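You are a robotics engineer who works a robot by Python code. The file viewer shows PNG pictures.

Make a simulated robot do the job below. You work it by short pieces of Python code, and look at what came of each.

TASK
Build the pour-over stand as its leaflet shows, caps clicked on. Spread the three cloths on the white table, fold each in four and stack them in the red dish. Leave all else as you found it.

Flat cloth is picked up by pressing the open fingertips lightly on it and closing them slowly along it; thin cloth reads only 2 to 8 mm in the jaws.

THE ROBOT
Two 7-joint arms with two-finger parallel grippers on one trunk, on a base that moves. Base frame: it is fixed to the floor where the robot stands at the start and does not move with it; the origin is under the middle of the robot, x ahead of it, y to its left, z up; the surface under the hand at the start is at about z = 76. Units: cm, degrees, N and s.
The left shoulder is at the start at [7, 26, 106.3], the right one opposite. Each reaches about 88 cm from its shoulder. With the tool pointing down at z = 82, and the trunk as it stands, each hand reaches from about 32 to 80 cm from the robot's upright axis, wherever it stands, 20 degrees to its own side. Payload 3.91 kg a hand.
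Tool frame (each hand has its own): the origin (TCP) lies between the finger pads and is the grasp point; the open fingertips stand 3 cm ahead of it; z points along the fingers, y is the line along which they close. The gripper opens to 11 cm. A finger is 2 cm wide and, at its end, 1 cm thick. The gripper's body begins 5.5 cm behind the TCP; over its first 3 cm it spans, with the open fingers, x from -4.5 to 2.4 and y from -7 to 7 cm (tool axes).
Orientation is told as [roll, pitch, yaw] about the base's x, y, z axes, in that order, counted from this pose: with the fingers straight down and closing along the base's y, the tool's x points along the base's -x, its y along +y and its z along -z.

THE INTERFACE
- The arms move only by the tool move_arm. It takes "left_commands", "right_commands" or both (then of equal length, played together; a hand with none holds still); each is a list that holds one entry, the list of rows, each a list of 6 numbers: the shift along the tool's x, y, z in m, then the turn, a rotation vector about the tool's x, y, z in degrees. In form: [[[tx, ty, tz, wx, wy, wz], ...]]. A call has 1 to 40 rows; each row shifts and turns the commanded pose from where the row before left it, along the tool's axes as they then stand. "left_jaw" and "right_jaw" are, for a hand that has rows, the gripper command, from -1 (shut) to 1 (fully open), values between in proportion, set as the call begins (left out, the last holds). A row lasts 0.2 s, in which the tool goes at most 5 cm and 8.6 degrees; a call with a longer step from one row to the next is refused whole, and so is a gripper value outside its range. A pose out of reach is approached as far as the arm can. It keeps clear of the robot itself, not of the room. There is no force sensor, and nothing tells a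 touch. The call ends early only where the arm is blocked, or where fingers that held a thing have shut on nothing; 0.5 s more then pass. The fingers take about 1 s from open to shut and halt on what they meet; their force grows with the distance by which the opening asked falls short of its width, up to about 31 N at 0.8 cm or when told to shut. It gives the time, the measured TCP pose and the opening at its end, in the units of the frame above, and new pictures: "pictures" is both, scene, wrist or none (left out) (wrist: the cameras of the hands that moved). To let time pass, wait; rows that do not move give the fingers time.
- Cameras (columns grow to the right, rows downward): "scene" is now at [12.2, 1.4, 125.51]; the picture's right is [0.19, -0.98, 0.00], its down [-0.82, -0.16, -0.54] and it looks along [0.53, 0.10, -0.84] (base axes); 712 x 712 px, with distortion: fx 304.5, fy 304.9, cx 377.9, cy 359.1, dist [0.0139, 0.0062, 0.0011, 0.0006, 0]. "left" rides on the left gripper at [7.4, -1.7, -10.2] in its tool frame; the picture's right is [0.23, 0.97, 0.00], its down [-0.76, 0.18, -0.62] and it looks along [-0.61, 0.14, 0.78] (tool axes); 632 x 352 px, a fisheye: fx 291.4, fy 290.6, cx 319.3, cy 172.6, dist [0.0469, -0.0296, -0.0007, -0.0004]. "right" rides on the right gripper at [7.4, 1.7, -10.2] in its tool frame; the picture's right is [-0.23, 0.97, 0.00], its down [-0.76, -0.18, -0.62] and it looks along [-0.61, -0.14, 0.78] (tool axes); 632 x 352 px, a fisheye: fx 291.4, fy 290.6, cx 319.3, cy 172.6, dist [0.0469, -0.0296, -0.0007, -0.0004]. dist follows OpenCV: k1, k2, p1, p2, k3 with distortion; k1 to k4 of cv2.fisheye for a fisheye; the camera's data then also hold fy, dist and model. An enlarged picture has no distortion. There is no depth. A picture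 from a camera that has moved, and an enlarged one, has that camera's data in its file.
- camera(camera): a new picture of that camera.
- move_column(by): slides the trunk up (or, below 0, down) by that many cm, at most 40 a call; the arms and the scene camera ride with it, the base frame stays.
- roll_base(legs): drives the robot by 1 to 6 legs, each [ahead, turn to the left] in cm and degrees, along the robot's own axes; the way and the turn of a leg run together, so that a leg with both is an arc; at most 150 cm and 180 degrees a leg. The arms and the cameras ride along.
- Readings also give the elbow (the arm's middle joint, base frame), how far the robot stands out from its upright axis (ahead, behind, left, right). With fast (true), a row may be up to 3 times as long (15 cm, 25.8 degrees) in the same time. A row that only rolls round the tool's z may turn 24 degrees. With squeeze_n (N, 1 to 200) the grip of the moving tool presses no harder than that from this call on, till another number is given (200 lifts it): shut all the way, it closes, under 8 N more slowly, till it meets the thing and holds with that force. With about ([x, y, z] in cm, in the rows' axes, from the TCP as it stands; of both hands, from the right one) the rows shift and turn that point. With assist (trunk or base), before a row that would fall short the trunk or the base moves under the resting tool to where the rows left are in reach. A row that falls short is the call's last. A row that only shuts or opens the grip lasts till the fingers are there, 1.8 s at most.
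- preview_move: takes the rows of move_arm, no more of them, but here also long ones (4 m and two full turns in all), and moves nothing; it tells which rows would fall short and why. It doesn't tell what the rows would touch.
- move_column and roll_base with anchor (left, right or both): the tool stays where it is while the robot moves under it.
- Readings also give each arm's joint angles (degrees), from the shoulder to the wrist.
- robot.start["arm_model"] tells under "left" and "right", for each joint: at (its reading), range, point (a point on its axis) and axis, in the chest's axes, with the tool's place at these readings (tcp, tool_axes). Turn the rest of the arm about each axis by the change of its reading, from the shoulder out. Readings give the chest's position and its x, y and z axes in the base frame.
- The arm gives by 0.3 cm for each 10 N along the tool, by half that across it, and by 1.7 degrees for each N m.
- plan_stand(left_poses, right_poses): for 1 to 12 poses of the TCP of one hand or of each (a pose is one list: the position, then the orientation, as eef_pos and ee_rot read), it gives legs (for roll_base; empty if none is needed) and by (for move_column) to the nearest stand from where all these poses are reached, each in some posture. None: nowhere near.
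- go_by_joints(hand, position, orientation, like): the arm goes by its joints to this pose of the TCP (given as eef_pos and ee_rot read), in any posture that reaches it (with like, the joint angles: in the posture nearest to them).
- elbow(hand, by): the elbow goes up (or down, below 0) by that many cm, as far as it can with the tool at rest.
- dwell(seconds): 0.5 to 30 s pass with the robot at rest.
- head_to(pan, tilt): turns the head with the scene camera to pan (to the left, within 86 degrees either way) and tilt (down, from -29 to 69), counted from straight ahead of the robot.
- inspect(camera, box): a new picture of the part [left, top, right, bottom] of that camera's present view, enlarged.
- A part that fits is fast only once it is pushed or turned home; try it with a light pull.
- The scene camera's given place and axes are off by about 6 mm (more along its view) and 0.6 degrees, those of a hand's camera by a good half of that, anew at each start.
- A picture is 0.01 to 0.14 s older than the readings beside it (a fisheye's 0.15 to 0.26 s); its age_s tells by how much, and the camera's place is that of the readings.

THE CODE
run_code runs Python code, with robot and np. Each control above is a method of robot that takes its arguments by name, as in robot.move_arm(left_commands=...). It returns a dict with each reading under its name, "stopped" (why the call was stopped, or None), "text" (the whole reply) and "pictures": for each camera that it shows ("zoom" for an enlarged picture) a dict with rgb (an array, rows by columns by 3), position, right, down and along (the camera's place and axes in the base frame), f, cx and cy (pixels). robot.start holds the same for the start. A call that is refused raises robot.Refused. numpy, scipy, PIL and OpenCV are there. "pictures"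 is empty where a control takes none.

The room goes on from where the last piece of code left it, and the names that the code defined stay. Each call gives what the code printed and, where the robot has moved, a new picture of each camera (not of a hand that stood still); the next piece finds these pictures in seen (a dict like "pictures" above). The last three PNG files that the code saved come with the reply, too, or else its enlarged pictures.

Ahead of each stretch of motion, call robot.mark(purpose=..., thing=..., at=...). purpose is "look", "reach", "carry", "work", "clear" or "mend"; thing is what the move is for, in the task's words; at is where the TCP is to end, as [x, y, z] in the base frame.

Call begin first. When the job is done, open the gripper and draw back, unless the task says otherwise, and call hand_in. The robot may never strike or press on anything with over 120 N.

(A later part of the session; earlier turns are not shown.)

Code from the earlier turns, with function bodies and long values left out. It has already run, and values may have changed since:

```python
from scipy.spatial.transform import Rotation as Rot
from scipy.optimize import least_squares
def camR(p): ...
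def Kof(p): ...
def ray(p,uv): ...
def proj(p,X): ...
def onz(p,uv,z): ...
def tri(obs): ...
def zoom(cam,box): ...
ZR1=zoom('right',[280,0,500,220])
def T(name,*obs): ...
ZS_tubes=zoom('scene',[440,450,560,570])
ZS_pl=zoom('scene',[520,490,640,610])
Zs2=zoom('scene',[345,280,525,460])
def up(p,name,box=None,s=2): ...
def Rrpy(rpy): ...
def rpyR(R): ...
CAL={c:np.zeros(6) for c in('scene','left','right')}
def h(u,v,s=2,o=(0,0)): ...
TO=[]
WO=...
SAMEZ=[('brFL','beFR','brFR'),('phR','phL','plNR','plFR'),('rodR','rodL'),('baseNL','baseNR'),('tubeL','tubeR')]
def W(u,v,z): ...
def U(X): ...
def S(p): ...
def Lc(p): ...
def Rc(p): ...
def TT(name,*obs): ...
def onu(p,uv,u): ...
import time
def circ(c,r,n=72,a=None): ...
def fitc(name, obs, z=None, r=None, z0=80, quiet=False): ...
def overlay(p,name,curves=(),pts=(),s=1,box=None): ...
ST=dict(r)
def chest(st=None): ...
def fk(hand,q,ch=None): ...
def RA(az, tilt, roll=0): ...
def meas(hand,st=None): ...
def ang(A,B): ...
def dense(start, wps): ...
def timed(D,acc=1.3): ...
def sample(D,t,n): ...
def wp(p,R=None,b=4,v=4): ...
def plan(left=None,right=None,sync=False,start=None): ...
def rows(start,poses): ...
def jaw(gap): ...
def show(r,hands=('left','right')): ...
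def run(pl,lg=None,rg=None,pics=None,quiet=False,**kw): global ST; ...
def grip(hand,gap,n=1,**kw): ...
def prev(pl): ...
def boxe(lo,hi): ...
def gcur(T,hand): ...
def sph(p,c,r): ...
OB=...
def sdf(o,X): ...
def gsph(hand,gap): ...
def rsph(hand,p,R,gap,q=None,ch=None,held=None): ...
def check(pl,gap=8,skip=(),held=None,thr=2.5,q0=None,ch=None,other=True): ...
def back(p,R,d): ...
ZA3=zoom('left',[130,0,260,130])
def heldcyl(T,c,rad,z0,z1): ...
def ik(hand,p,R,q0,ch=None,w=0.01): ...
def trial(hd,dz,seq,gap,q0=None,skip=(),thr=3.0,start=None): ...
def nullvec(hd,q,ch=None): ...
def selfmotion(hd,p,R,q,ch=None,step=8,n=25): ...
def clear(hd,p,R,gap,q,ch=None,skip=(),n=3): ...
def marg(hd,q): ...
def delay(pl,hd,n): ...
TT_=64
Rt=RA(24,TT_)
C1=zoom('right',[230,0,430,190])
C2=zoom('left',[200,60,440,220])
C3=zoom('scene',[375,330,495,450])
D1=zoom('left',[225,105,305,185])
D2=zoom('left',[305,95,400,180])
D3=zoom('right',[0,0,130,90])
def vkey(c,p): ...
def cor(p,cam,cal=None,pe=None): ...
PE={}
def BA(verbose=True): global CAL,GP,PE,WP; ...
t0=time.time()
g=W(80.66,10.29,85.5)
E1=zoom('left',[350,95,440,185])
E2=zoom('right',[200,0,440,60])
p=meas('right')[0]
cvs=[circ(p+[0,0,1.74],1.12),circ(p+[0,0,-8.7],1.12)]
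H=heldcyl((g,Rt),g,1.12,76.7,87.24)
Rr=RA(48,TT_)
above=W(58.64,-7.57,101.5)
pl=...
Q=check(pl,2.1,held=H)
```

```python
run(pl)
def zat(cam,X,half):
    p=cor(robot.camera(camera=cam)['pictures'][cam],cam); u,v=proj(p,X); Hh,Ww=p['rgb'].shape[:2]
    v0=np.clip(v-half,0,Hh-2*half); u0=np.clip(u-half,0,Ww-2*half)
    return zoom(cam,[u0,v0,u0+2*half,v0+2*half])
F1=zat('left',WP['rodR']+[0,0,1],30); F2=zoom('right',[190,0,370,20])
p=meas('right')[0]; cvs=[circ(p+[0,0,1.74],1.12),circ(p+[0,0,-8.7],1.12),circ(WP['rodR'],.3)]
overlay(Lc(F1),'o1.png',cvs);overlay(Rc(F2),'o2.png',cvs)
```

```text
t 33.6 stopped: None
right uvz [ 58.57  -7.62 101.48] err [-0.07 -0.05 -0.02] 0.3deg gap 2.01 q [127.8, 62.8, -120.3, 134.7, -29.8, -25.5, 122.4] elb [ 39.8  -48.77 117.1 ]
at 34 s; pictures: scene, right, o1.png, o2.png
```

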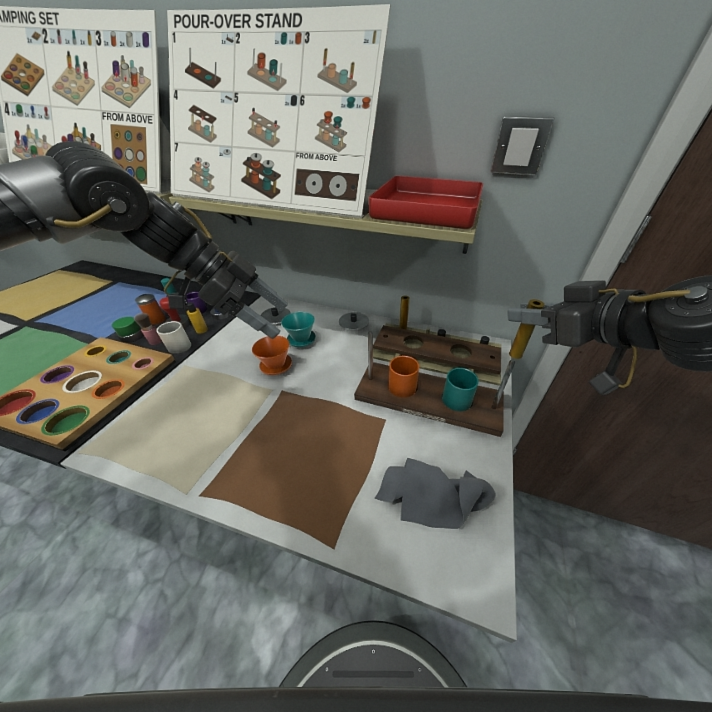

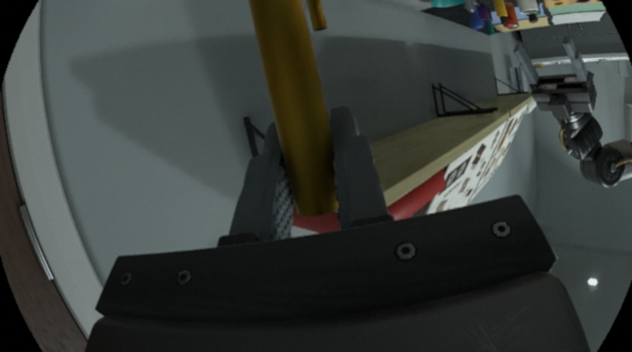

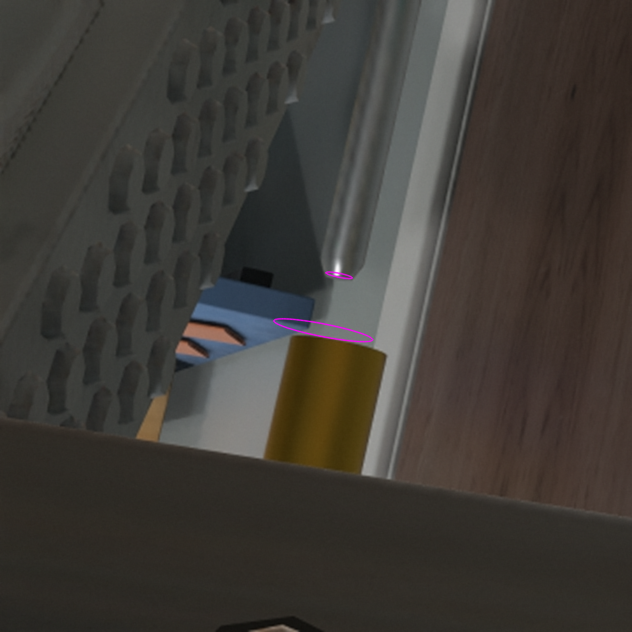

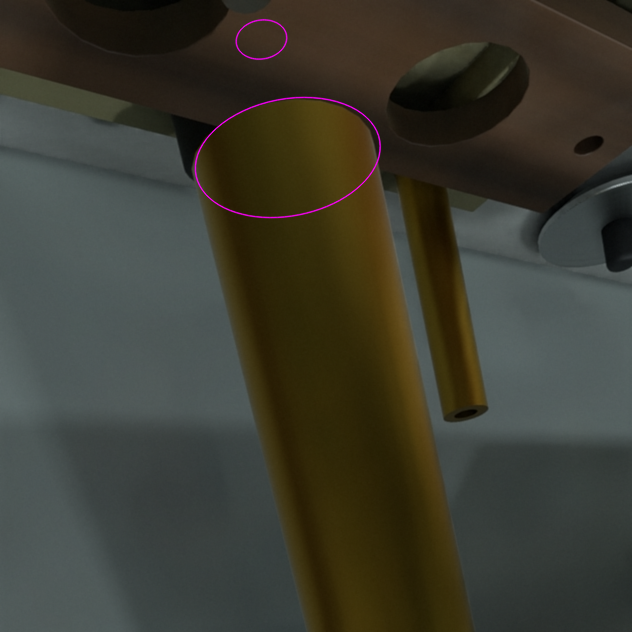

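```python
print(proj(Rc(F2),WP['tubeL']),proj(Rc(F2),WP['phL']))
F3=zat('scene',WP['rodR']+[0,0,4],45); F4=zoom('right',[150,0,400,4])
print(ST['text'])
print(F2['position'],meas('right')[0]+meas('right')[1]@[7.4,1.7,-10.2])
cvs+= [circ(WP['tubeL'],1.12),circ(WP['phL'],.62),circ(WP['phR'],.62)]
overlay(S(F3),'o1.png',cvs);overlay(Rc(F4),'o2.png',cvs)
```

```text
[470.4  423.83] [591.51 160.21]
time: 33.6
left_eef_pos: [60.66, 19.86, 97.02]
left_ee_rot: [-0.4, -40.0, -85.1]
left_finger_gap: 8.16
left_joint angles: [105.7, 39.9, -94.5, 83.6, -61.8, 35.5, 62.0]
left_elbow: [36.9, 47.9, 114.4]
right_eef_pos: [53.66, -24.69, 101.48]
right_ee_rot: [-0.4, -64.1, 30.8]
right_finger_gap: 2.01
right_joint angles: [127.8, 62.8, -120.3, 134.7, -29.8, -25.5, 122.4]
right_elbow: [23.5, -58.4, 117.1]
right joints allow a turn about the tool's z of: [50.0, -290.0]
trunk travel left (down, up): [-57.3, 36.7]
robot x, y, heading: [-0.1, 0.21, 0.1]
stands out: [66.0, 28.0, 55.0, 66.0]
chest position: [0.03, -0.02, 106.26]
chest axes: [[1.0, 0.0, -0.0003], [0.0, 1.0, 0.0002], [0.0003, -0.0002, 1.0]]
head pan, tilt: [0.0, 41.9]
[ 42.09 -29.43  99.25] [ 42.1  -29.52  99.27]
at 34 s; pictures: o1.png, o2.png
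```

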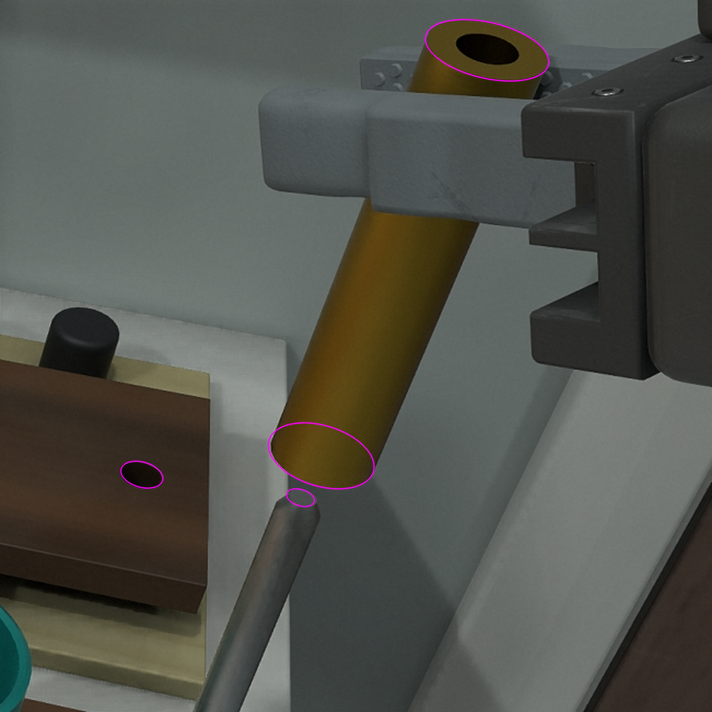

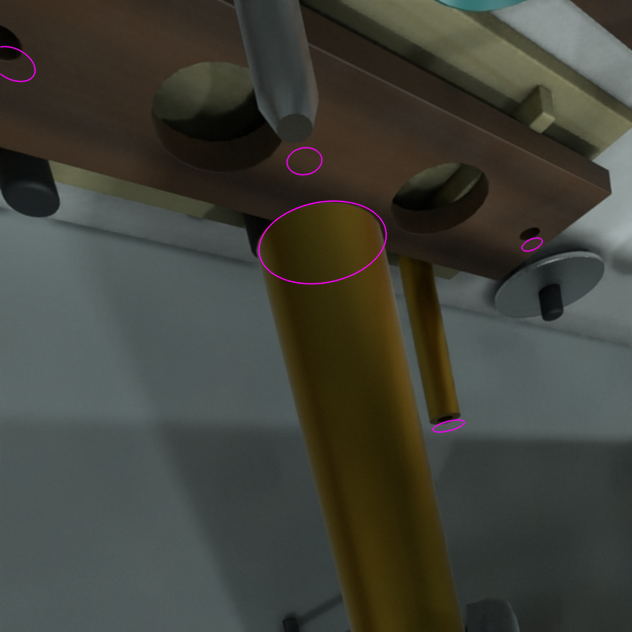

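```python
ST=robot.dwell(seconds=0.5); show(ST)
F1=zat('left',WP['rodR']+[0,0,1],30); F4=zoom('right',[150,0,400,4])
p=meas('right')[0]; cvs=[circ(p+[0,0,1.74],1.12),circ(p+[0,0,-8.7],1.12),circ(WP['rodR'],.3),circ(WP['tubeL'],1.12),circ(WP['phL'],.62),circ(WP['phR'],.62)]
overlay(Lc(F1),'o1.png',cvs);overlay(Rc(F4),'o2.png',cvs)
```

```text
t 34.1 stopped: None
left uvz [52.   37.01 97.03] err [-0.    0.01  0.03] 0.2deg gap 8.16 q [105.7, 39.9, -94.5, 83.6, -61.8, 35.5, 62.0] elb [ 20.99  56.71 114.4 ]
right uvz [ 58.61  -7.57 101.48] err [-0.03 -0.   -0.02] 0.3deg gap 2.01 q [127.7, 62.7, -120.3, 134.6, -29.8, -25.5, 122.4] elb [ 39.91 -48.74 117.1 ]
at 34 s; pictures: scene, o1.png, o2.png
```

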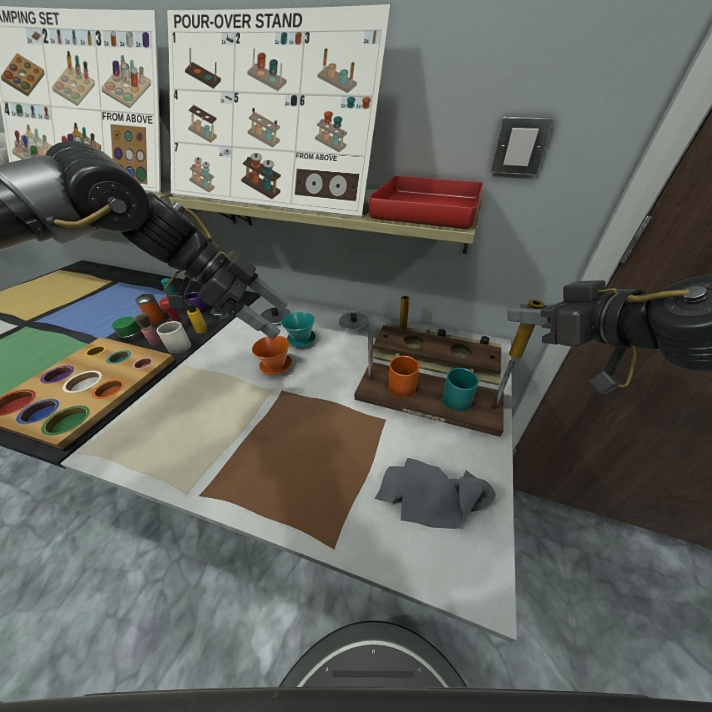

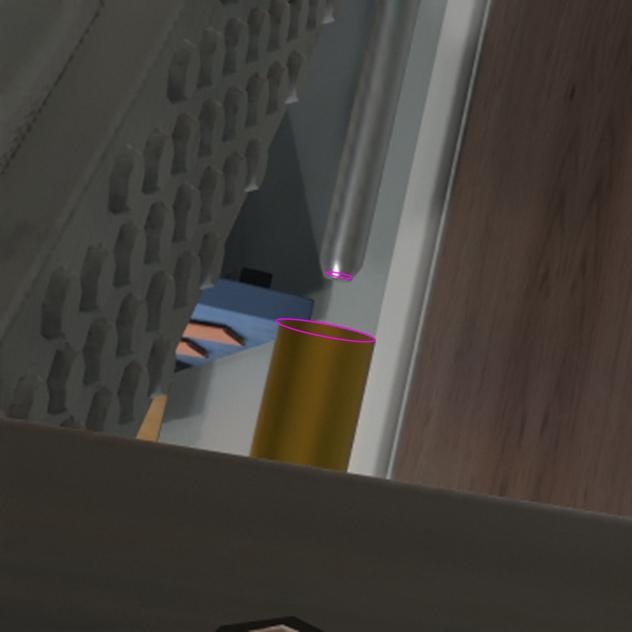

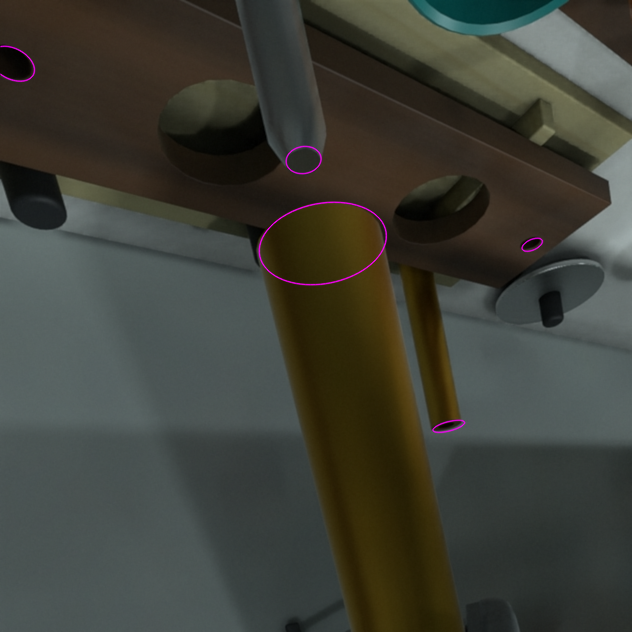

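```python
def settle(pl,n=2): return {k:x+[x[-1]]*n for k,x in pl.items()}
low=W(58.64,-7.57,86.85)
run(plan(right=[wp(above-[0,0,2.8],Rr,.5,.9),wp(low+[0,0,1.2],Rr,.5,2.2),wp(low,Rr,v=1)]))
F3=zat('scene',WP['rodR']-[0,0,6],45)
overlay(S(F3),'o1.png',[circ(WP['rodR'],.3),circ([*WP['rodR'][:2],78.1],1.12),circ(WP['baseNR'],.1)])
```

```text
t 36.6 stopped: None
right uvz [58.57 -7.57 86.91] err [-0.07 -0.    0.06] 0.5deg gap 2.01 q [97.7, 64.1, -122.3, 131.5, -0.3, -35.9, 91.0] elb [ 42.24 -48.53 107.1 ]
at 37 s; pictures: scene, right, o1.png
```

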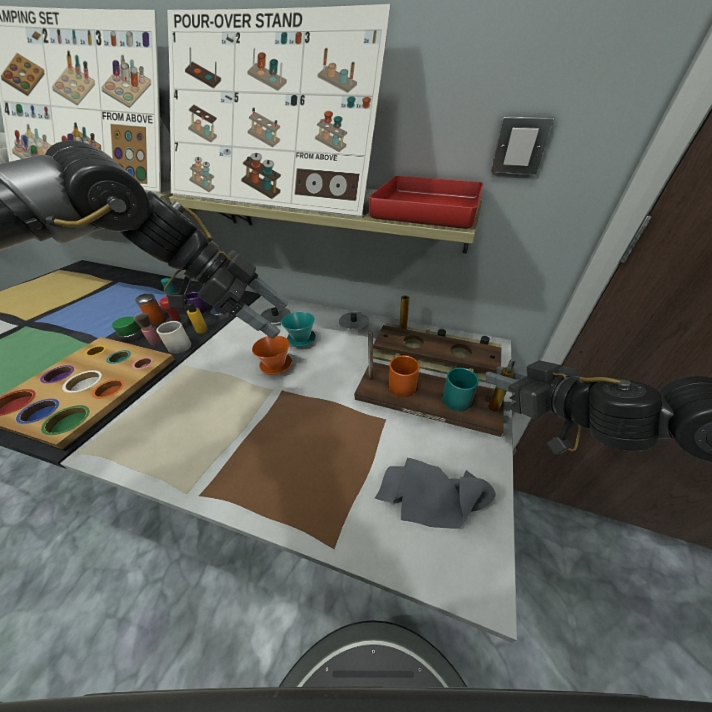

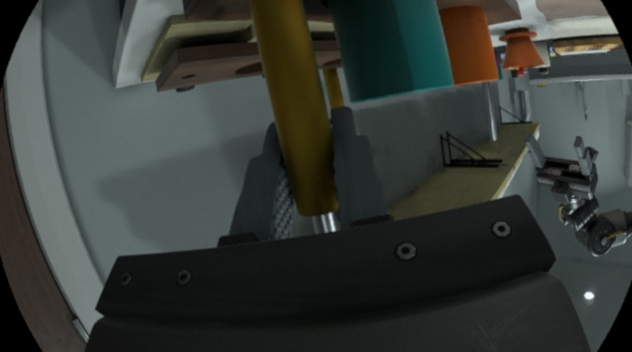

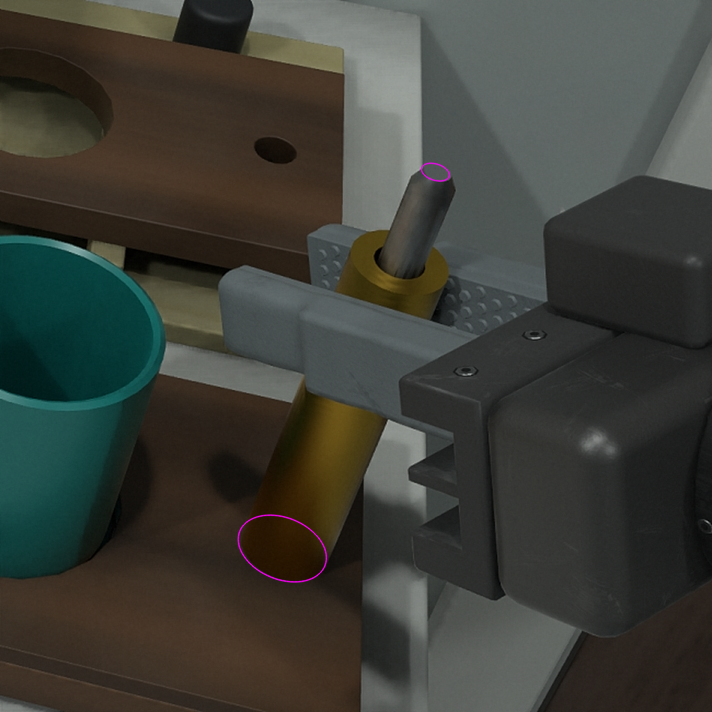

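```python
OB['tubeRR']=('cyl',(58.64,-7.57),1.12,78,88.6)
robot.mark(purpose='clear',thing='right tube',at=list(low+[0,0,9]))
grip('right',4.2)
Rt=RA(28,TT_); g=W(80.65,17.33,85.5)
pl=plan(right=[wp(low+[0,0,11.5],Rr,4,3.5),wp(W(70,8,96.5),RA(34,TT_),4),wp(back(g,Rt,5)+[0,0,3.4],Rt,3),wp(back(g,Rt,1.2)+[0,0,1.4],Rt,1.5,3),wp(g,Rt,v=2)])
Q=check(pl,4.2); print(prev(pl))
H=heldcyl((g,Rt),g,1.12,76.7,87.24)
Rl=RA(46,TT_); above=W(58.65,19.39,101.5)
pl2=plan(right=[wp(g+[0,0,4.3],Rt,1,2),wp(W(70,16,95.5),RA(35,TT_),5),wp(above+[0,0,1.8]+W(1.8,0,0),Rl,2,3),wp(above,Rl,v=1.5)],start={'right':pl['right'][-1]})
Q=check(pl2,2.1,held=H,q0=Q['right'],skip=('tubeL',))
check(plan(right=[wp(above-[0,0,14.6],Rl)],start={'right':pl2['right'][-1]}),4.2,q0=Q['right'],skip=('rodL',))
```

```text
t 37.2 stopped: None
right uvz [58.58 -7.58 86.86] err [-0.06 -0.01  0.01] 0.1deg gap 4.2 q [97.9, 64.2, -122.4, 131.3, -0.7, -35.4, 91.3] elb [ 42.24 -48.53 107.1 ]
right 15 rows; q end [  95.    8. -121.   63.  -19.  -30.  132.] ikerr 0.01 elb [ 51.36 -14.14 107.84] j5 [62.56  4.47 99.09]
  arms apart (22.3, 11, 'finger', 'body')
  close: r finger-tubeL 0.8@14, r finger-tubeRR 1.0@0, r finger-rodR 1.6@0, r j5-shelf 1.7@11, r finger-tcup 1.8@0, r cam-plate 2.0@14, r cam-ocup 2.1@11, r finger-wall 2.5@14
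every row is in reach
right 12 rows; q end [ 118.   15. -109.  110.  -42.  -37.  151.] ikerr 0.01 elb [ 48.54 -19.55 122.55] j5 [ 45.85   2.83 116.24]
  arms apart (14.7, 11, 'finger', 'finger')
  close: r j5-shelf 0.4@2, r held-tray 0.9@0, r held-plate 1.2@0, r held-rodL 1.4@11, r back-shelf 1.6@7, r held-table 1.9@0, r j5-dish 2.4@2
right 7 rows; q end [ 101.   14. -119.  109.  -21.  -52.  133.] ikerr 0.00 elb [ 51.69 -18.26 111.87] j5 [ 48.26   2.24 101.1 ]
  arms apart (13.0, 2, 'finger', 'finger')
  close: r cam-grey 2.1@6, r finger-ocup 2.4@6
at 37 s; pictures: scene, right
```

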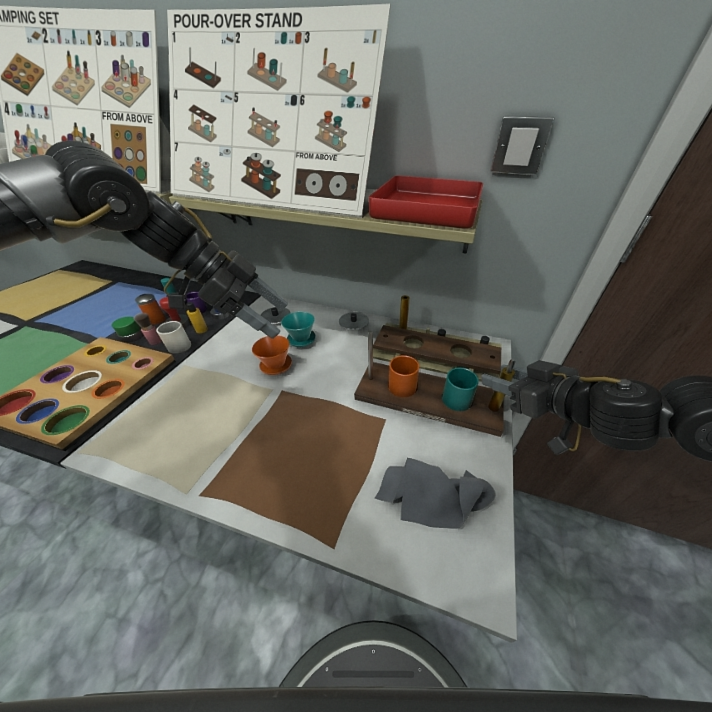

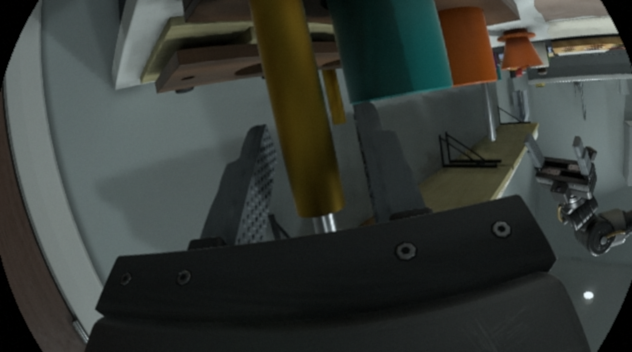

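```python
TT_=66.5
Rt=RA(28,TT_); g=W(80.65,17.33,85.5)
pl=plan(right=[wp(low+[0,0,11.5],Rr,4,3.5),wp(W(70,8,96.3),RA(34,TT_),4),wp(back(g,Rt,5)+[0,0,3.6],Rt,3),wp(back(g,Rt,1.2)+[0,0,1.5],Rt,1.5,3),wp(g,Rt,v=2)])
Q=check(pl,4.2)
H=heldcyl((g,Rt),g,1.12,76.7,87.24)
Rl=RA(46,TT_); above=W(58.65,19.39,101.3)
seq2=[wp(g+[0,0,3.8],Rt,.7,2),wp(W(76,16,91),Rt,2,3),wp(W(67,16,96.5),RA(37,TT_),4),wp(above+[0,0,1.8]+W(1.8,0,0),Rl,2,3),wp(above,Rl,v=1.5)]
Q=check(plan(right=seq2,start={'right':pl['right'][-1]}),2.1,held=H,q0=Q['right'],skip=('tubeL',))
robot.mark(purpose='reach',thing='left tube',at=list(g))
run(pl)
grip('right',0,squeeze_n=25)
```

```text
right 15 rows; q end [  94.    9. -121.   64.  -16.  -32.  130.] ikerr 0.01 elb [ 51.49 -14.62 107.19] j5 [62.41  4.   98.13]
  arms apart (22.3, 11, 'finger', 'body')
  close: r finger-tubeL 0.8@14, r finger-tubeRR 1.0@0, r cam-plate 1.4@14, r finger-rodR 1.6@0, r cam-ocup 1.6@11, r finger-tcup 1.8@0, r j5-shelf 2.4@11, r finger-wall 2.4@14
right 12 rows; q end [ 115.   16. -108.  111.  -41.  -41.  149.] ikerr 0.00 elb [ 49.18 -19.98 121.23] j5 [ 45.99   2.43 115.23]
  arms apart (14.7, 11, 'finger', 'finger')
  close: r held-tray 0.9@0, r held-rodL 1.2@11, r held-plate 1.2@0, r cam-ocup 1.6@3, r j5-shelf 1.7@2, r held-table 1.9@0, r cam-plate 2.4@0
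t 40.9 stopped: None
right uvz [80.6  17.28 85.53] err [-0.05 -0.05  0.03] 0.1deg gap 4.2 q [94.0, 9.1, -121.1, 64.6, -16.3, -32.5, 129.8] elb [ 51.52 -14.75 107.3 ]
t 42.1 stopped: None
right uvz [80.59 17.32 85.5 ] err [-0.06 -0.01  0.  ] 0.1deg gap 2.01 q [93.9, 9.0, -121.1, 64.6, -16.3, -32.6, 129.7] elb [ 51.49 -14.65 107.2 ]
at 42 s; pictures: scene, right
```

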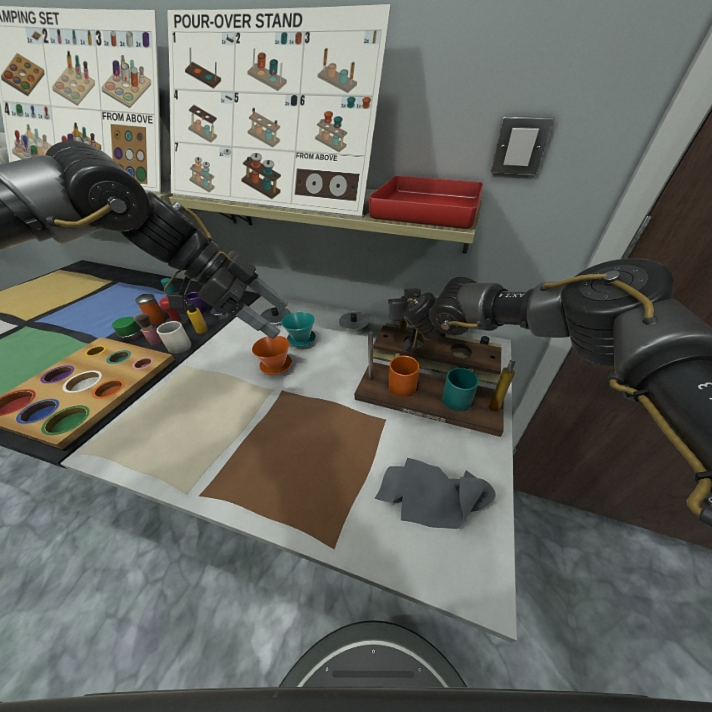

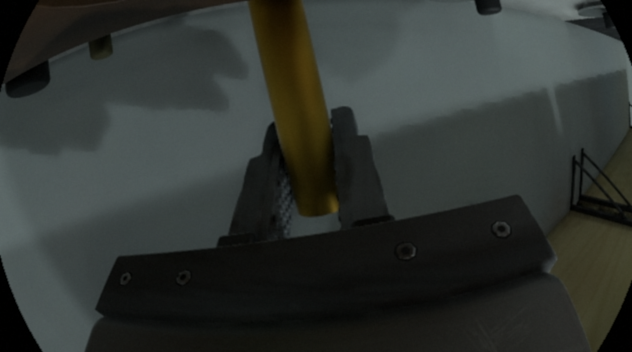

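```python
del OB['tubeL']; OB['pegL']=('cyl',(80.65,17.33),.45,76.8,79.3)
robot.mark(purpose='carry',thing='left tube',at=list(above-[0,0,14.45]))
run(settle(plan(right=seq2)))
F1=zat('left',WP['rodL']+[0,0,1],35); F4=zoom('right',[150,0,400,4])
p=meas('right')[0]; cvs=[circ(p+[0,0,1.74],1.12),circ(p+[0,0,-8.7],1.12),circ(WP['rodL'],.3),circ(WP['rodR'],.3),circ(WP['phL'],.62),circ(WP['phR'],.62)]
overlay(Lc(F1),'o1.png',cvs);overlay(Rc(F4),'o2.png',cvs)
```

```text
t 45.0 stopped: None
right uvz [ 58.64  19.4  101.38] err [-0.01  0.01  0.08] 0.1deg gap 2.01 q [116.2, 15.8, -109.0, 111.4, -40.5, -41.2, 149.4] elb [ 48.92 -19.85 121.8 ]
at 45 s; pictures: scene, right, o1.png, o2.png
```

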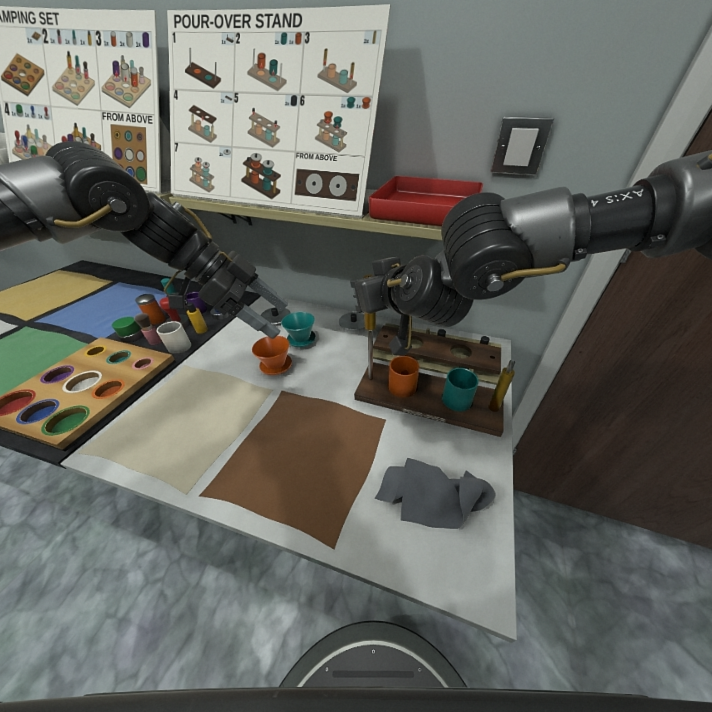

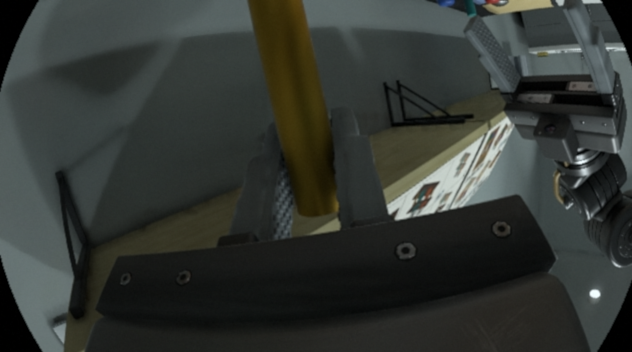

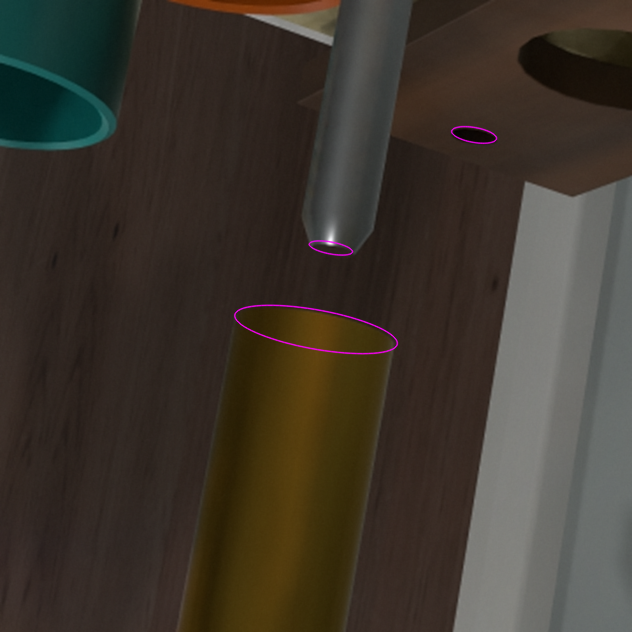

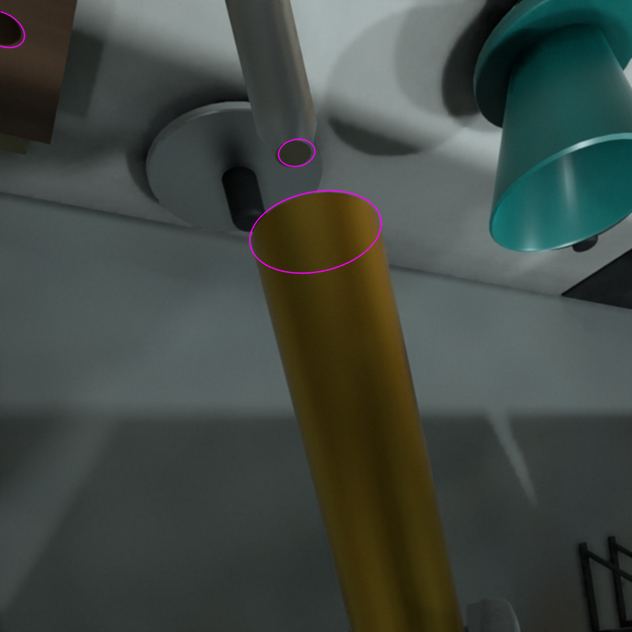

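```python
F5=zoom('right',[300,0,520,6]); F6=zoom('left',[450,20,632,120])
low=W(58.65,19.39,86.85)
run(plan(right=[wp(above-[0,0,2.6],Rl,.5,.9),wp(low+[0,0,1.2],Rl,.5,2.2),wp(low,Rl,v=1)]))
OB['tubeLL']=('cyl',(58.65,19.39),1.12,78,88.6)
robot.mark(purpose='clear',thing='left tube',at=list(low+[0,0,9]))
grip('right',4.2)
F7=zat('left',WP['rodL']-[0,0,6],60)
overlay(Lc(F7),'o1.png',[circ(WP['rodL'],.3),circ(WP['rodR'],.3),circ([*WP['rodL'][:2],78.1],1.12),circ([*WP['rodL'][:2],88.55],1.12)])
up(F5,'o2.png',s=1);up(F6,'o3.png',s=1)
```

```text
t 47.4 stopped: None
right uvz [58.67 19.36 86.89] err [ 0.02 -0.03  0.04] 0.1deg gap 2.01 q [99.8, 15.0, -120.2, 109.0, -15.0, -54.5, 128.4] elb [ 51.88 -18.61 111.2 ]
t 48.2 stopped: None
right uvz [58.66 19.39 86.86] err [0.01 0.   0.01] 0.2deg gap 4.23 q [99.8, 15.0, -120.2, 109.0, -15.1, -54.5, 128.4] elb [ 51.88 -18.61 111.1 ]
at 48 s; pictures: scene, right, o1.png, o2.png, o3.png
```

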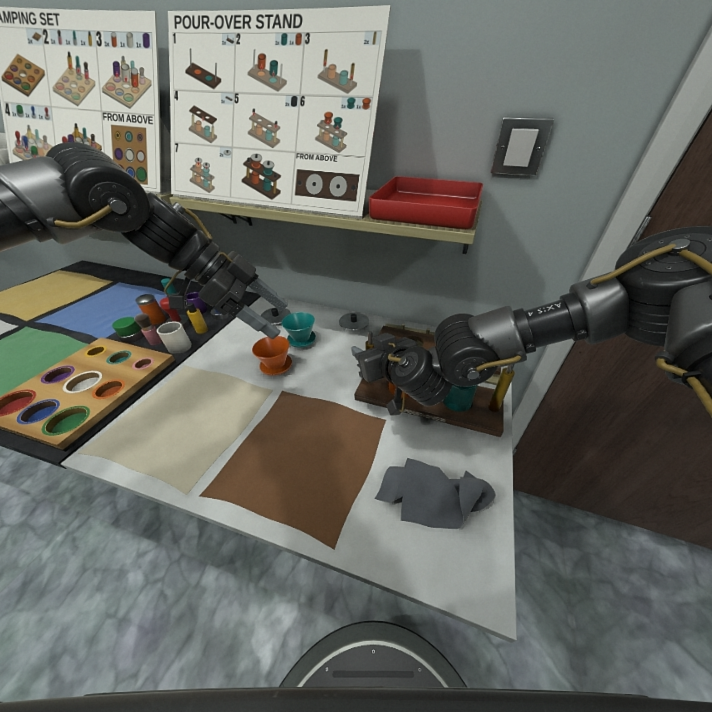

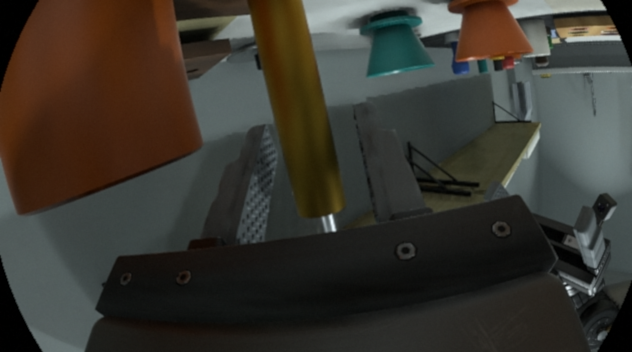

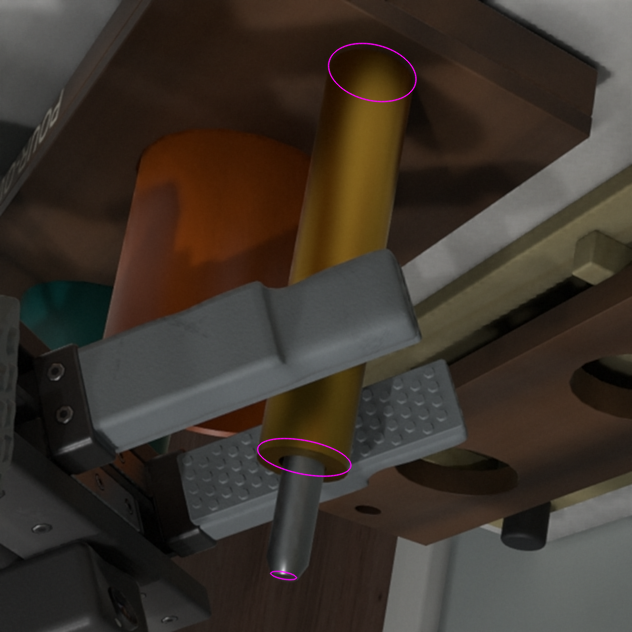

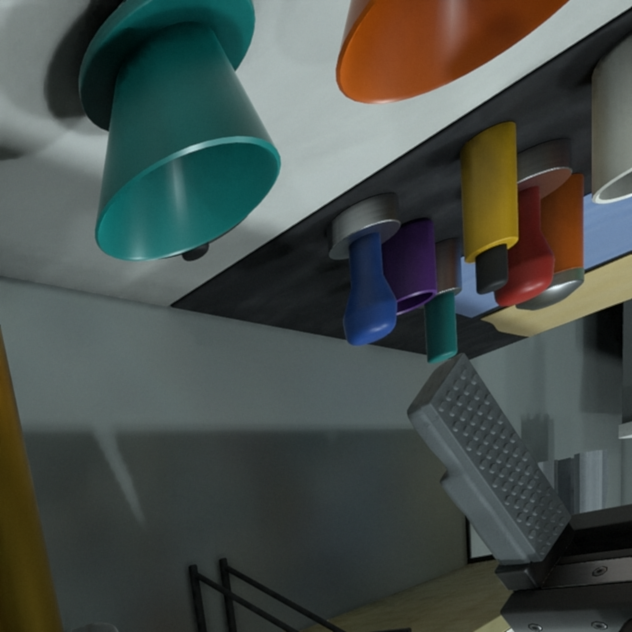

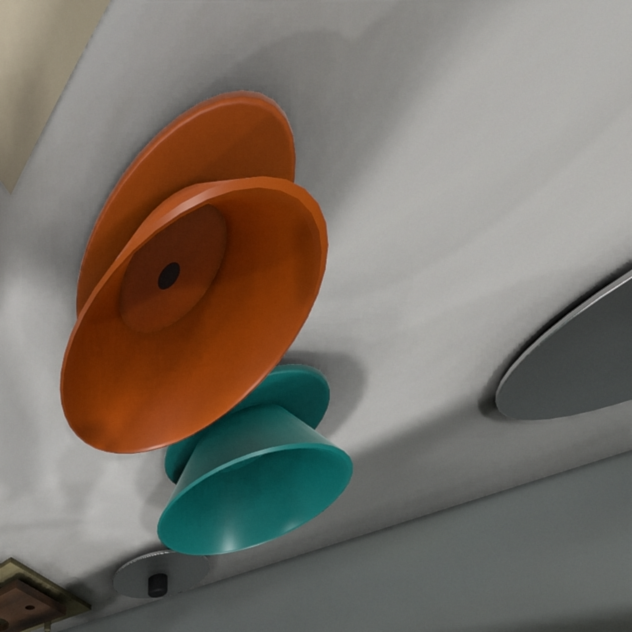

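```python
for n,p,uv in [('near R',Rc(ZR1),(77,379)),('near R2',Rc(ZR1),(300,393)),('far R',Rc(ZR1),(69,550)),('far R2',Rc(ZR1),(300,560)),('nearL',Lc(ZA3),(460,466)),('near scene',S(Zs2),(112,258)),('near sceneR',S(Zs2),(616,360)),('far sceneL',S(Zs2),(151,181)),('far left cam',Lc(D2),(113,354)),('far left cam2',Lc(D2),(490,222)),('near left cam',Lc(D2),(200,122)),('NR pl',S(ZS_pl),(490,584))]:
    print(n,U(onz(p,uv,79.14)))
print('thick',onu(S(ZS_pl),(484,615),69.25),onu(S(Zs2),(615,372),69.25))
Rpl=RA(90,30); g=W(73.72,5.9,80.15)
pl=plan(right=[wp(low+[0,0,11],Rl,4,3.5),wp(W(64,2,96),RA(72,40),5),wp(back(g,Rpl,11),Rpl,4),wp(back(g,Rpl,4.2),Rpl,v=3)])
Q=check(pl,9.6); print(prev(pl))
Q=check(plan(right=[wp(g,Rpl)],start={'right':pl['right'][-1]}),9.5,q0=Q['right'])
HP=np.array([[*(Rpl.T@(W(u,v,78.54)-g)),.6] for u in(69.85,73.74,77.6) for v in np.linspace(-8.1,21.7,21)])
above=W(58.645,5.91-0.93,80.15+(91.47+1.0-77.94))
seq2=[wp(g+[0,0,3],Rpl,1.5,2),wp(W(67.5,3.5,95.5),Rpl,3,3),wp(above+[0,0,1],Rpl,1,3),wp(above,Rpl,v=1)]
Q=check(plan(right=seq2,start={'right':(g,Rpl)}),9,held=HP,q0=Q['right'],skip=('plate',))
Q=check(plan(right=[wp(above-[0,0,3.9],Rpl)],start={'right':(above,Rpl)}),10.5,q0=Q['right'],skip=('plate',))
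```

```text
near R [69.11 -8.69 79.14]
near R2 [69.16  0.33 79.14]
far R [78.29 -8.66 79.14]
far R2 [78.26  2.71 79.14]
nearL [69.18 22.38 79.14]
near scene [69.15 22.24 79.14]
near sceneR [69.33 -8.61 79.14]
far sceneL [77.94 22.29 79.14]
far left cam [78.24 -8.53 79.14]
far left cam2 [78.4  10.96 79.14]
near left cam [69.32  9.73 79.14]
NR pl [69.38 -8.66 79.14]
thick [69.25 -8.67 78.1 ] [69.25 -8.78 78.28]
right 15 rows; q end [ 104.   20. -130.   60.  -31.   39.   78.] ikerr 0.01 elb [ 51.78 -22.14 113.04] j5 [ 68.9   -7.83 105.93]
  arms apart (10.8, 2, 'finger', 'finger')
  close: r finger-plate 1.9@14, r finger-capM 2.3@14
every row is in reach
right 4 rows; q end [  99.   17. -129.   56.  -30.   38.   79.] ikerr 0.01 elb [ 52.07 -19.9  110.27] j5 [ 69.01  -5.81 102.35]
  arms apart (32.9, 3, 'finger', 'back')
  close: r finger-plate -0.1@2, r finger-capM 0.3@3, r finger-tray 0.3@3, r finger-table 1.3@3, r finger-pegR 2.2@3
right 11 rows; q end [ 121.   30. -120.  101.  -40.   23.   98.] ikerr 0.01 elb [ 48.05 -29.93 122.44] j5 [ 55.71  -8.45 117.14]
  arms apart (13.2, 10, 'finger', 'held')
  close: r finger-capM 0.6@0, r back-bracket 0.9@4, r held-rodL 1.2@10, r held-rodR 1.2@10, r finger-tray 1.4@0, r held-capM 1.7@0, r held-capR 1.8@0, r flange-shelf 1.9@6, r held-pegL 2.0@0, r held-pegR 2.1@0, r held-tray 2.1@0, r finger-pegR 2.4@0, r finger-table 2.4@0, r body-bracket 2.4@4, r back-shelf 2.4@8
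right 3 rows; q end [ 117.   31. -121.  102.  -37.   18.   96.] ikerr 0.01 elb [ 49.06 -29.67 120.26] j5 [ 56.21  -8.44 113.48]
  arms apart (26.4, 0, 'finger', 'finger')
  close:
at 48 s; pictures: scene
```

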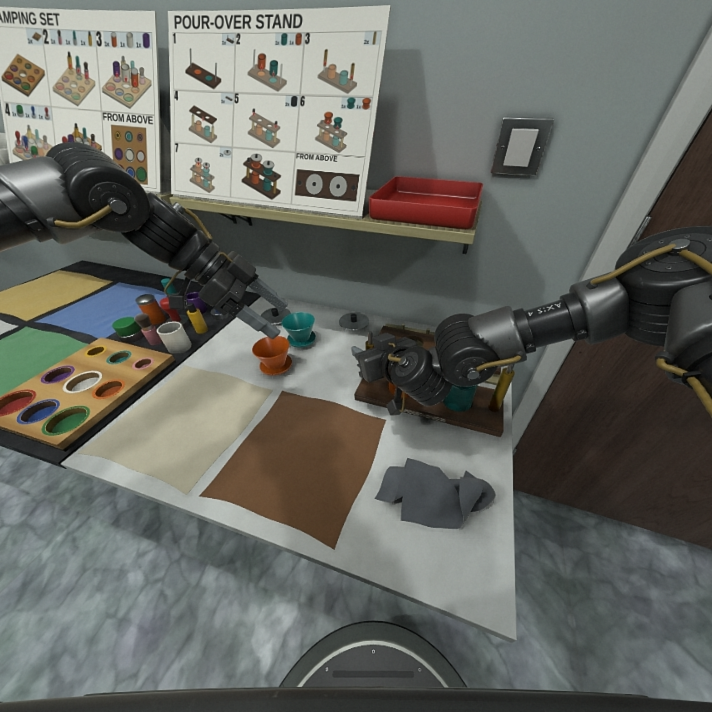

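```python
import inspect as _i
_g=gsph
def gsph(hand,gap):
    G,N=_g(hand,gap); k=[i for i in range(len(N)) if not(N[i]=='back' and abs(G[i,1])>2)]
    return G[k],[N[i] for i in k]
g=W(73.66,5.9,80.15)
pl=plan(right=[wp(low+[0,0,11],Rl,4,3.5),wp(W(64,2,96),RA(72,40),5),wp(back(g,Rpl,11),Rpl,4),wp(back(g,Rpl,3.2),Rpl,v=3)])
robot.mark(purpose='reach',thing='top plate',at=list(g))
run(settle(pl),rg=9.8)
G1=zoom('right',[180,20,480,230]); G2=zat('left',W(78.5,6.8,79.5),35)
p,R_=meas('right')
tips=[g+np.array([[x,s*4.9+s*t_,3] for x,t_ in((-1,0),(1,0),(1,1),(-1,1))])@Rpl.T for s in(-1,1)]
edge=[np.array([W(69.2,-8.66,79.14),W(78.28,-8.66,79.14),W(78.28,22.3,79.14),W(69.2,22.3,79.14)])]
cvs=edge+[circ(WP['capM'],1.08),circ(WP['capR'],1.08),circ(WP['phL'],.62)]+[t_+(p-g) for t_ in tips]
overlay(Rc(G1),'o1.png',cvs); overlay(Lc(G2),'o2.png',cvs)
```

```text
t 51.8 stopped: None
right uvz [73.58  4.24 82.94] err [-0.08 -0.06  0.02] 0.3deg gap 9.84 q [102.4, 19.6, -127.8, 59.3, -32.8, 38.4, 77.5] elb [ 51.88 -21.97 112.2 ]
at 52 s; pictures: scene, right, o1.png, o2.png
```

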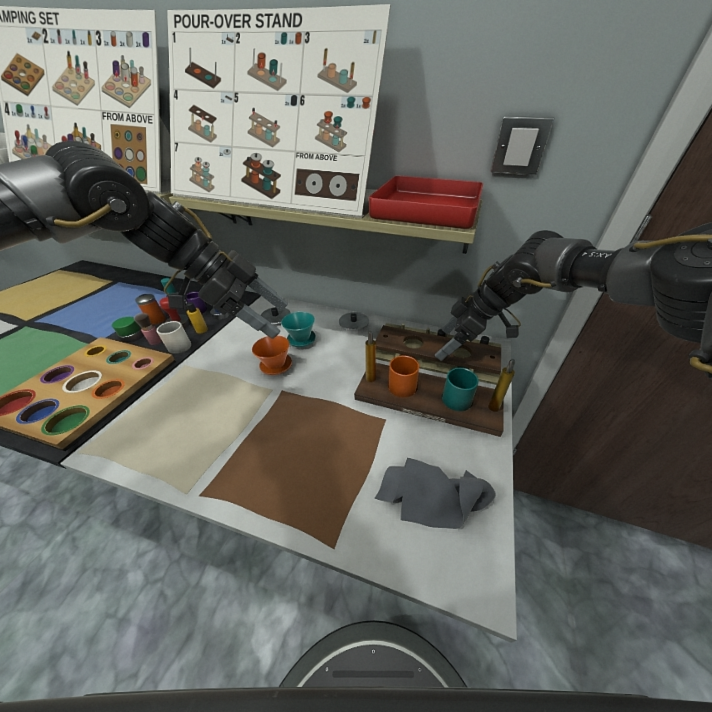

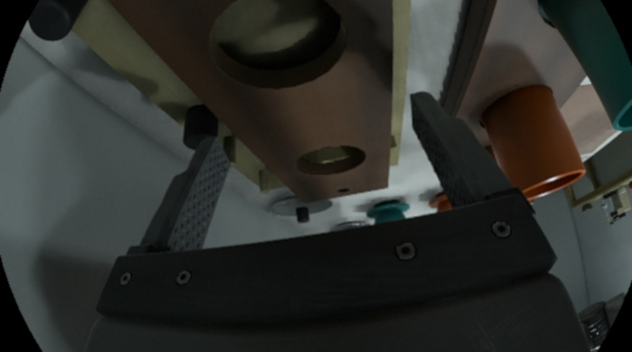

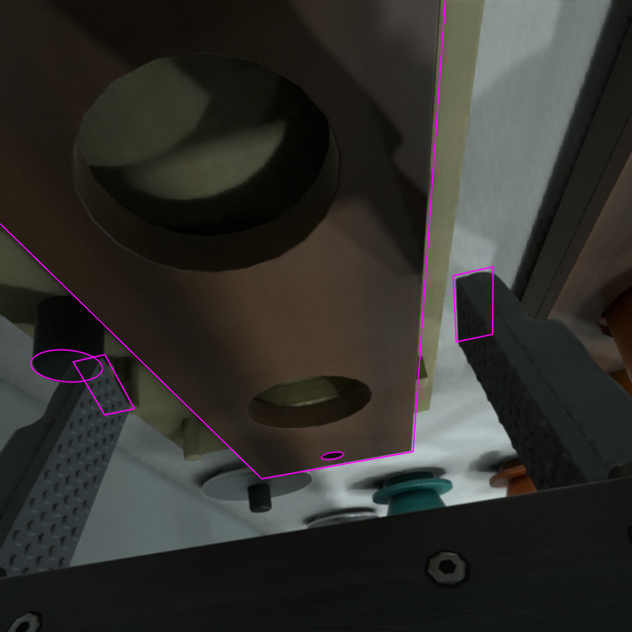

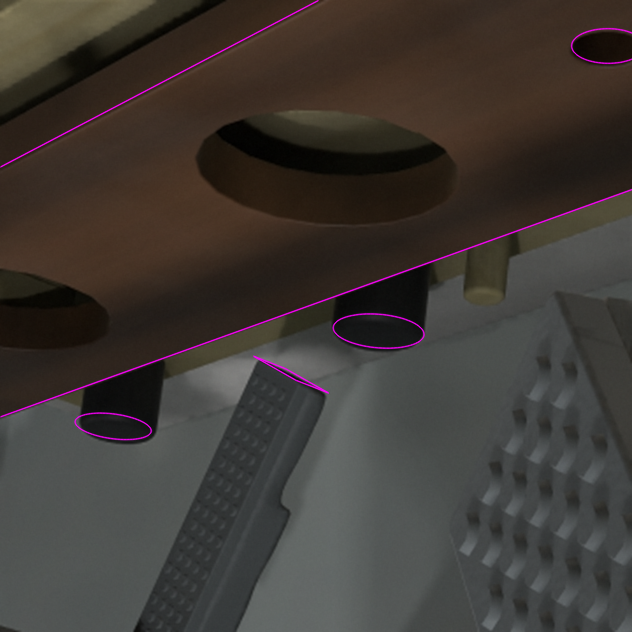

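```python
run(plan(right=[wp(g,Rpl,v=1.2)]))
g=W(73.74,5.9,80.15)
run({'right':[(g,Rpl)]*4},rg=0,squeeze_n=200)
G1=zoom('right',[130,0,480,230])
overlay(Rc(G1),'o1.png',edge+[circ(WP['capM'],1.08),circ(WP['phL'],.62)])
```

```text
t 53.1 stopped: None
right uvz [73.63  5.85 80.17] err [-0.03 -0.05  0.02] 0.3deg gap 9.84 q [98.8, 17.1, -127.4, 55.8, -31.8, 37.6, 77.2] elb [ 52.17 -20.2  110.  ]
t 54.3 stopped: None
right uvz [73.66  5.85 80.18] err [-0.08 -0.05  0.03] 0.3deg gap 8.94 q [98.8, 17.0, -127.4, 55.7, -31.7, 37.6, 77.2] elb [ 52.14 -20.11 110.  ]
at 54 s; pictures: scene, right, o1.png
```

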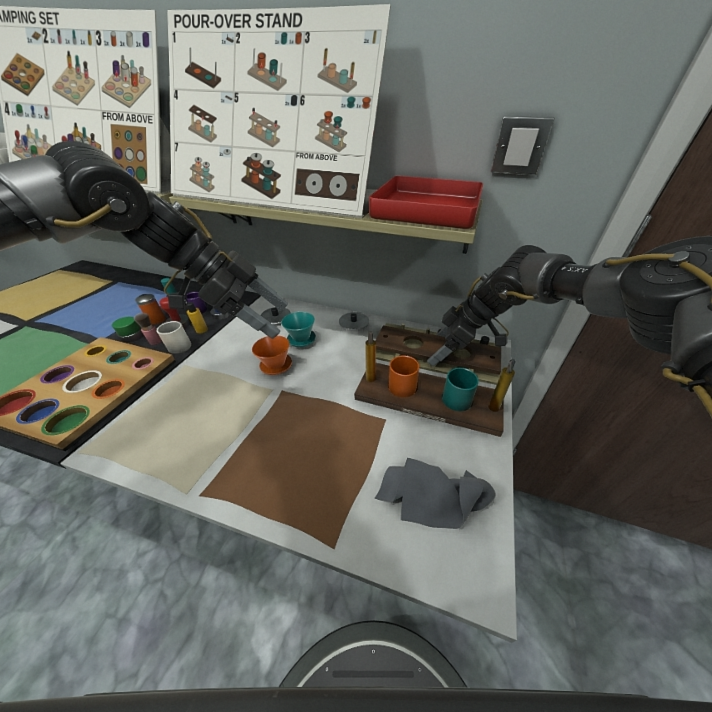

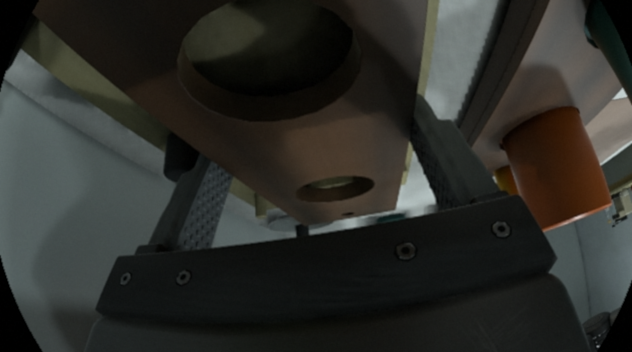

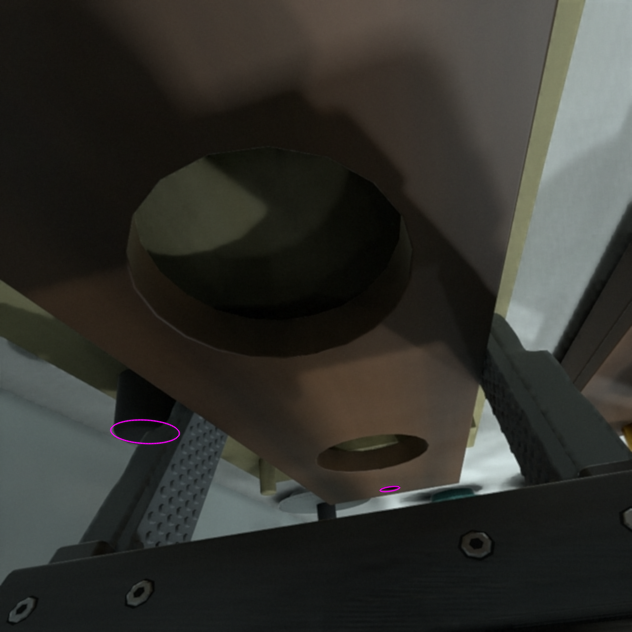

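```python
Tg=meas('right')
above=W(58.645,4.95,80.15+(91.47+0.8-77.94))
seq2=[wp(g+[0,0,3],Rpl,1.5,2),wp(W(67.3,3,95.6),Rpl,3,3),wp(above+[0,0,1.1],Rpl,1,3),wp(above,Rpl,v=1)]
check(plan(right=seq2),9,held=HP,skip=('plate',))
del OB['plate']
robot.mark(purpose='carry',thing='top plate',at=list(above-[0,0,3.7]))
run(settle(plan(right=seq2)))
p,R_=meas('right')
def moved(X): return p+(np.array(X)-Tg[0])@Tg[1]@R_.T
hL=moved(WP['phL']+W(-.05,0,0)); hR=moved(WP['phR']+W(-.11,0,0)); print(U(hL),U(hR))
cvs=[circ(hL,.62),circ(hR,.62),circ(WP['rodL'],.3),circ(WP['rodR'],.3),moved(edge[0]+W(-.08,0,0))]
G1=zat('scene',hL,30); G2=zat('scene',hR,35); G3=zat('left',hL,45)
overlay(S(G1),'o1.png',cvs); overlay(S(G2),'o2.png',cvs); overlay(Lc(G3),'o3.png',cvs)
```

```text
right 11 rows; q end [ 119.   31. -117.  101.  -42.   22.   97.] ikerr 0.01 elb [ 48.31 -30.14 121.68] j5 [ 55.77  -8.45 116.99]
  arms apart (13.3, 10, 'finger', 'held')
  close: r finger-capM 0.6@0, r held-rodL 1.0@10, r held-rodR 1.0@10, r finger-tray 1.4@0, r held-capM 1.7@0, r held-capR 1.8@0, r held-pegL 2.0@0, r held-pegR 2.1@0, r held-tray 2.1@0, r flange-shelf 2.2@7, r finger-pegR 2.4@0, r finger-table 2.4@0
t 57.1 stopped: None
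right uvz [58.59  4.94 94.48] err [-0.05 -0.01  0.  ] 0.3deg gap 8.94 q [118.2, 31.6, -115.0, 101.1, -43.8, 21.3, 96.5] elb [ 48.55 -30.44 121.1 ]
[58.57 19.41 93.42] [58.61 -7.58 93.46]
at 57 s; pictures: scene, right, o1.png, o2.png, o3.png
```

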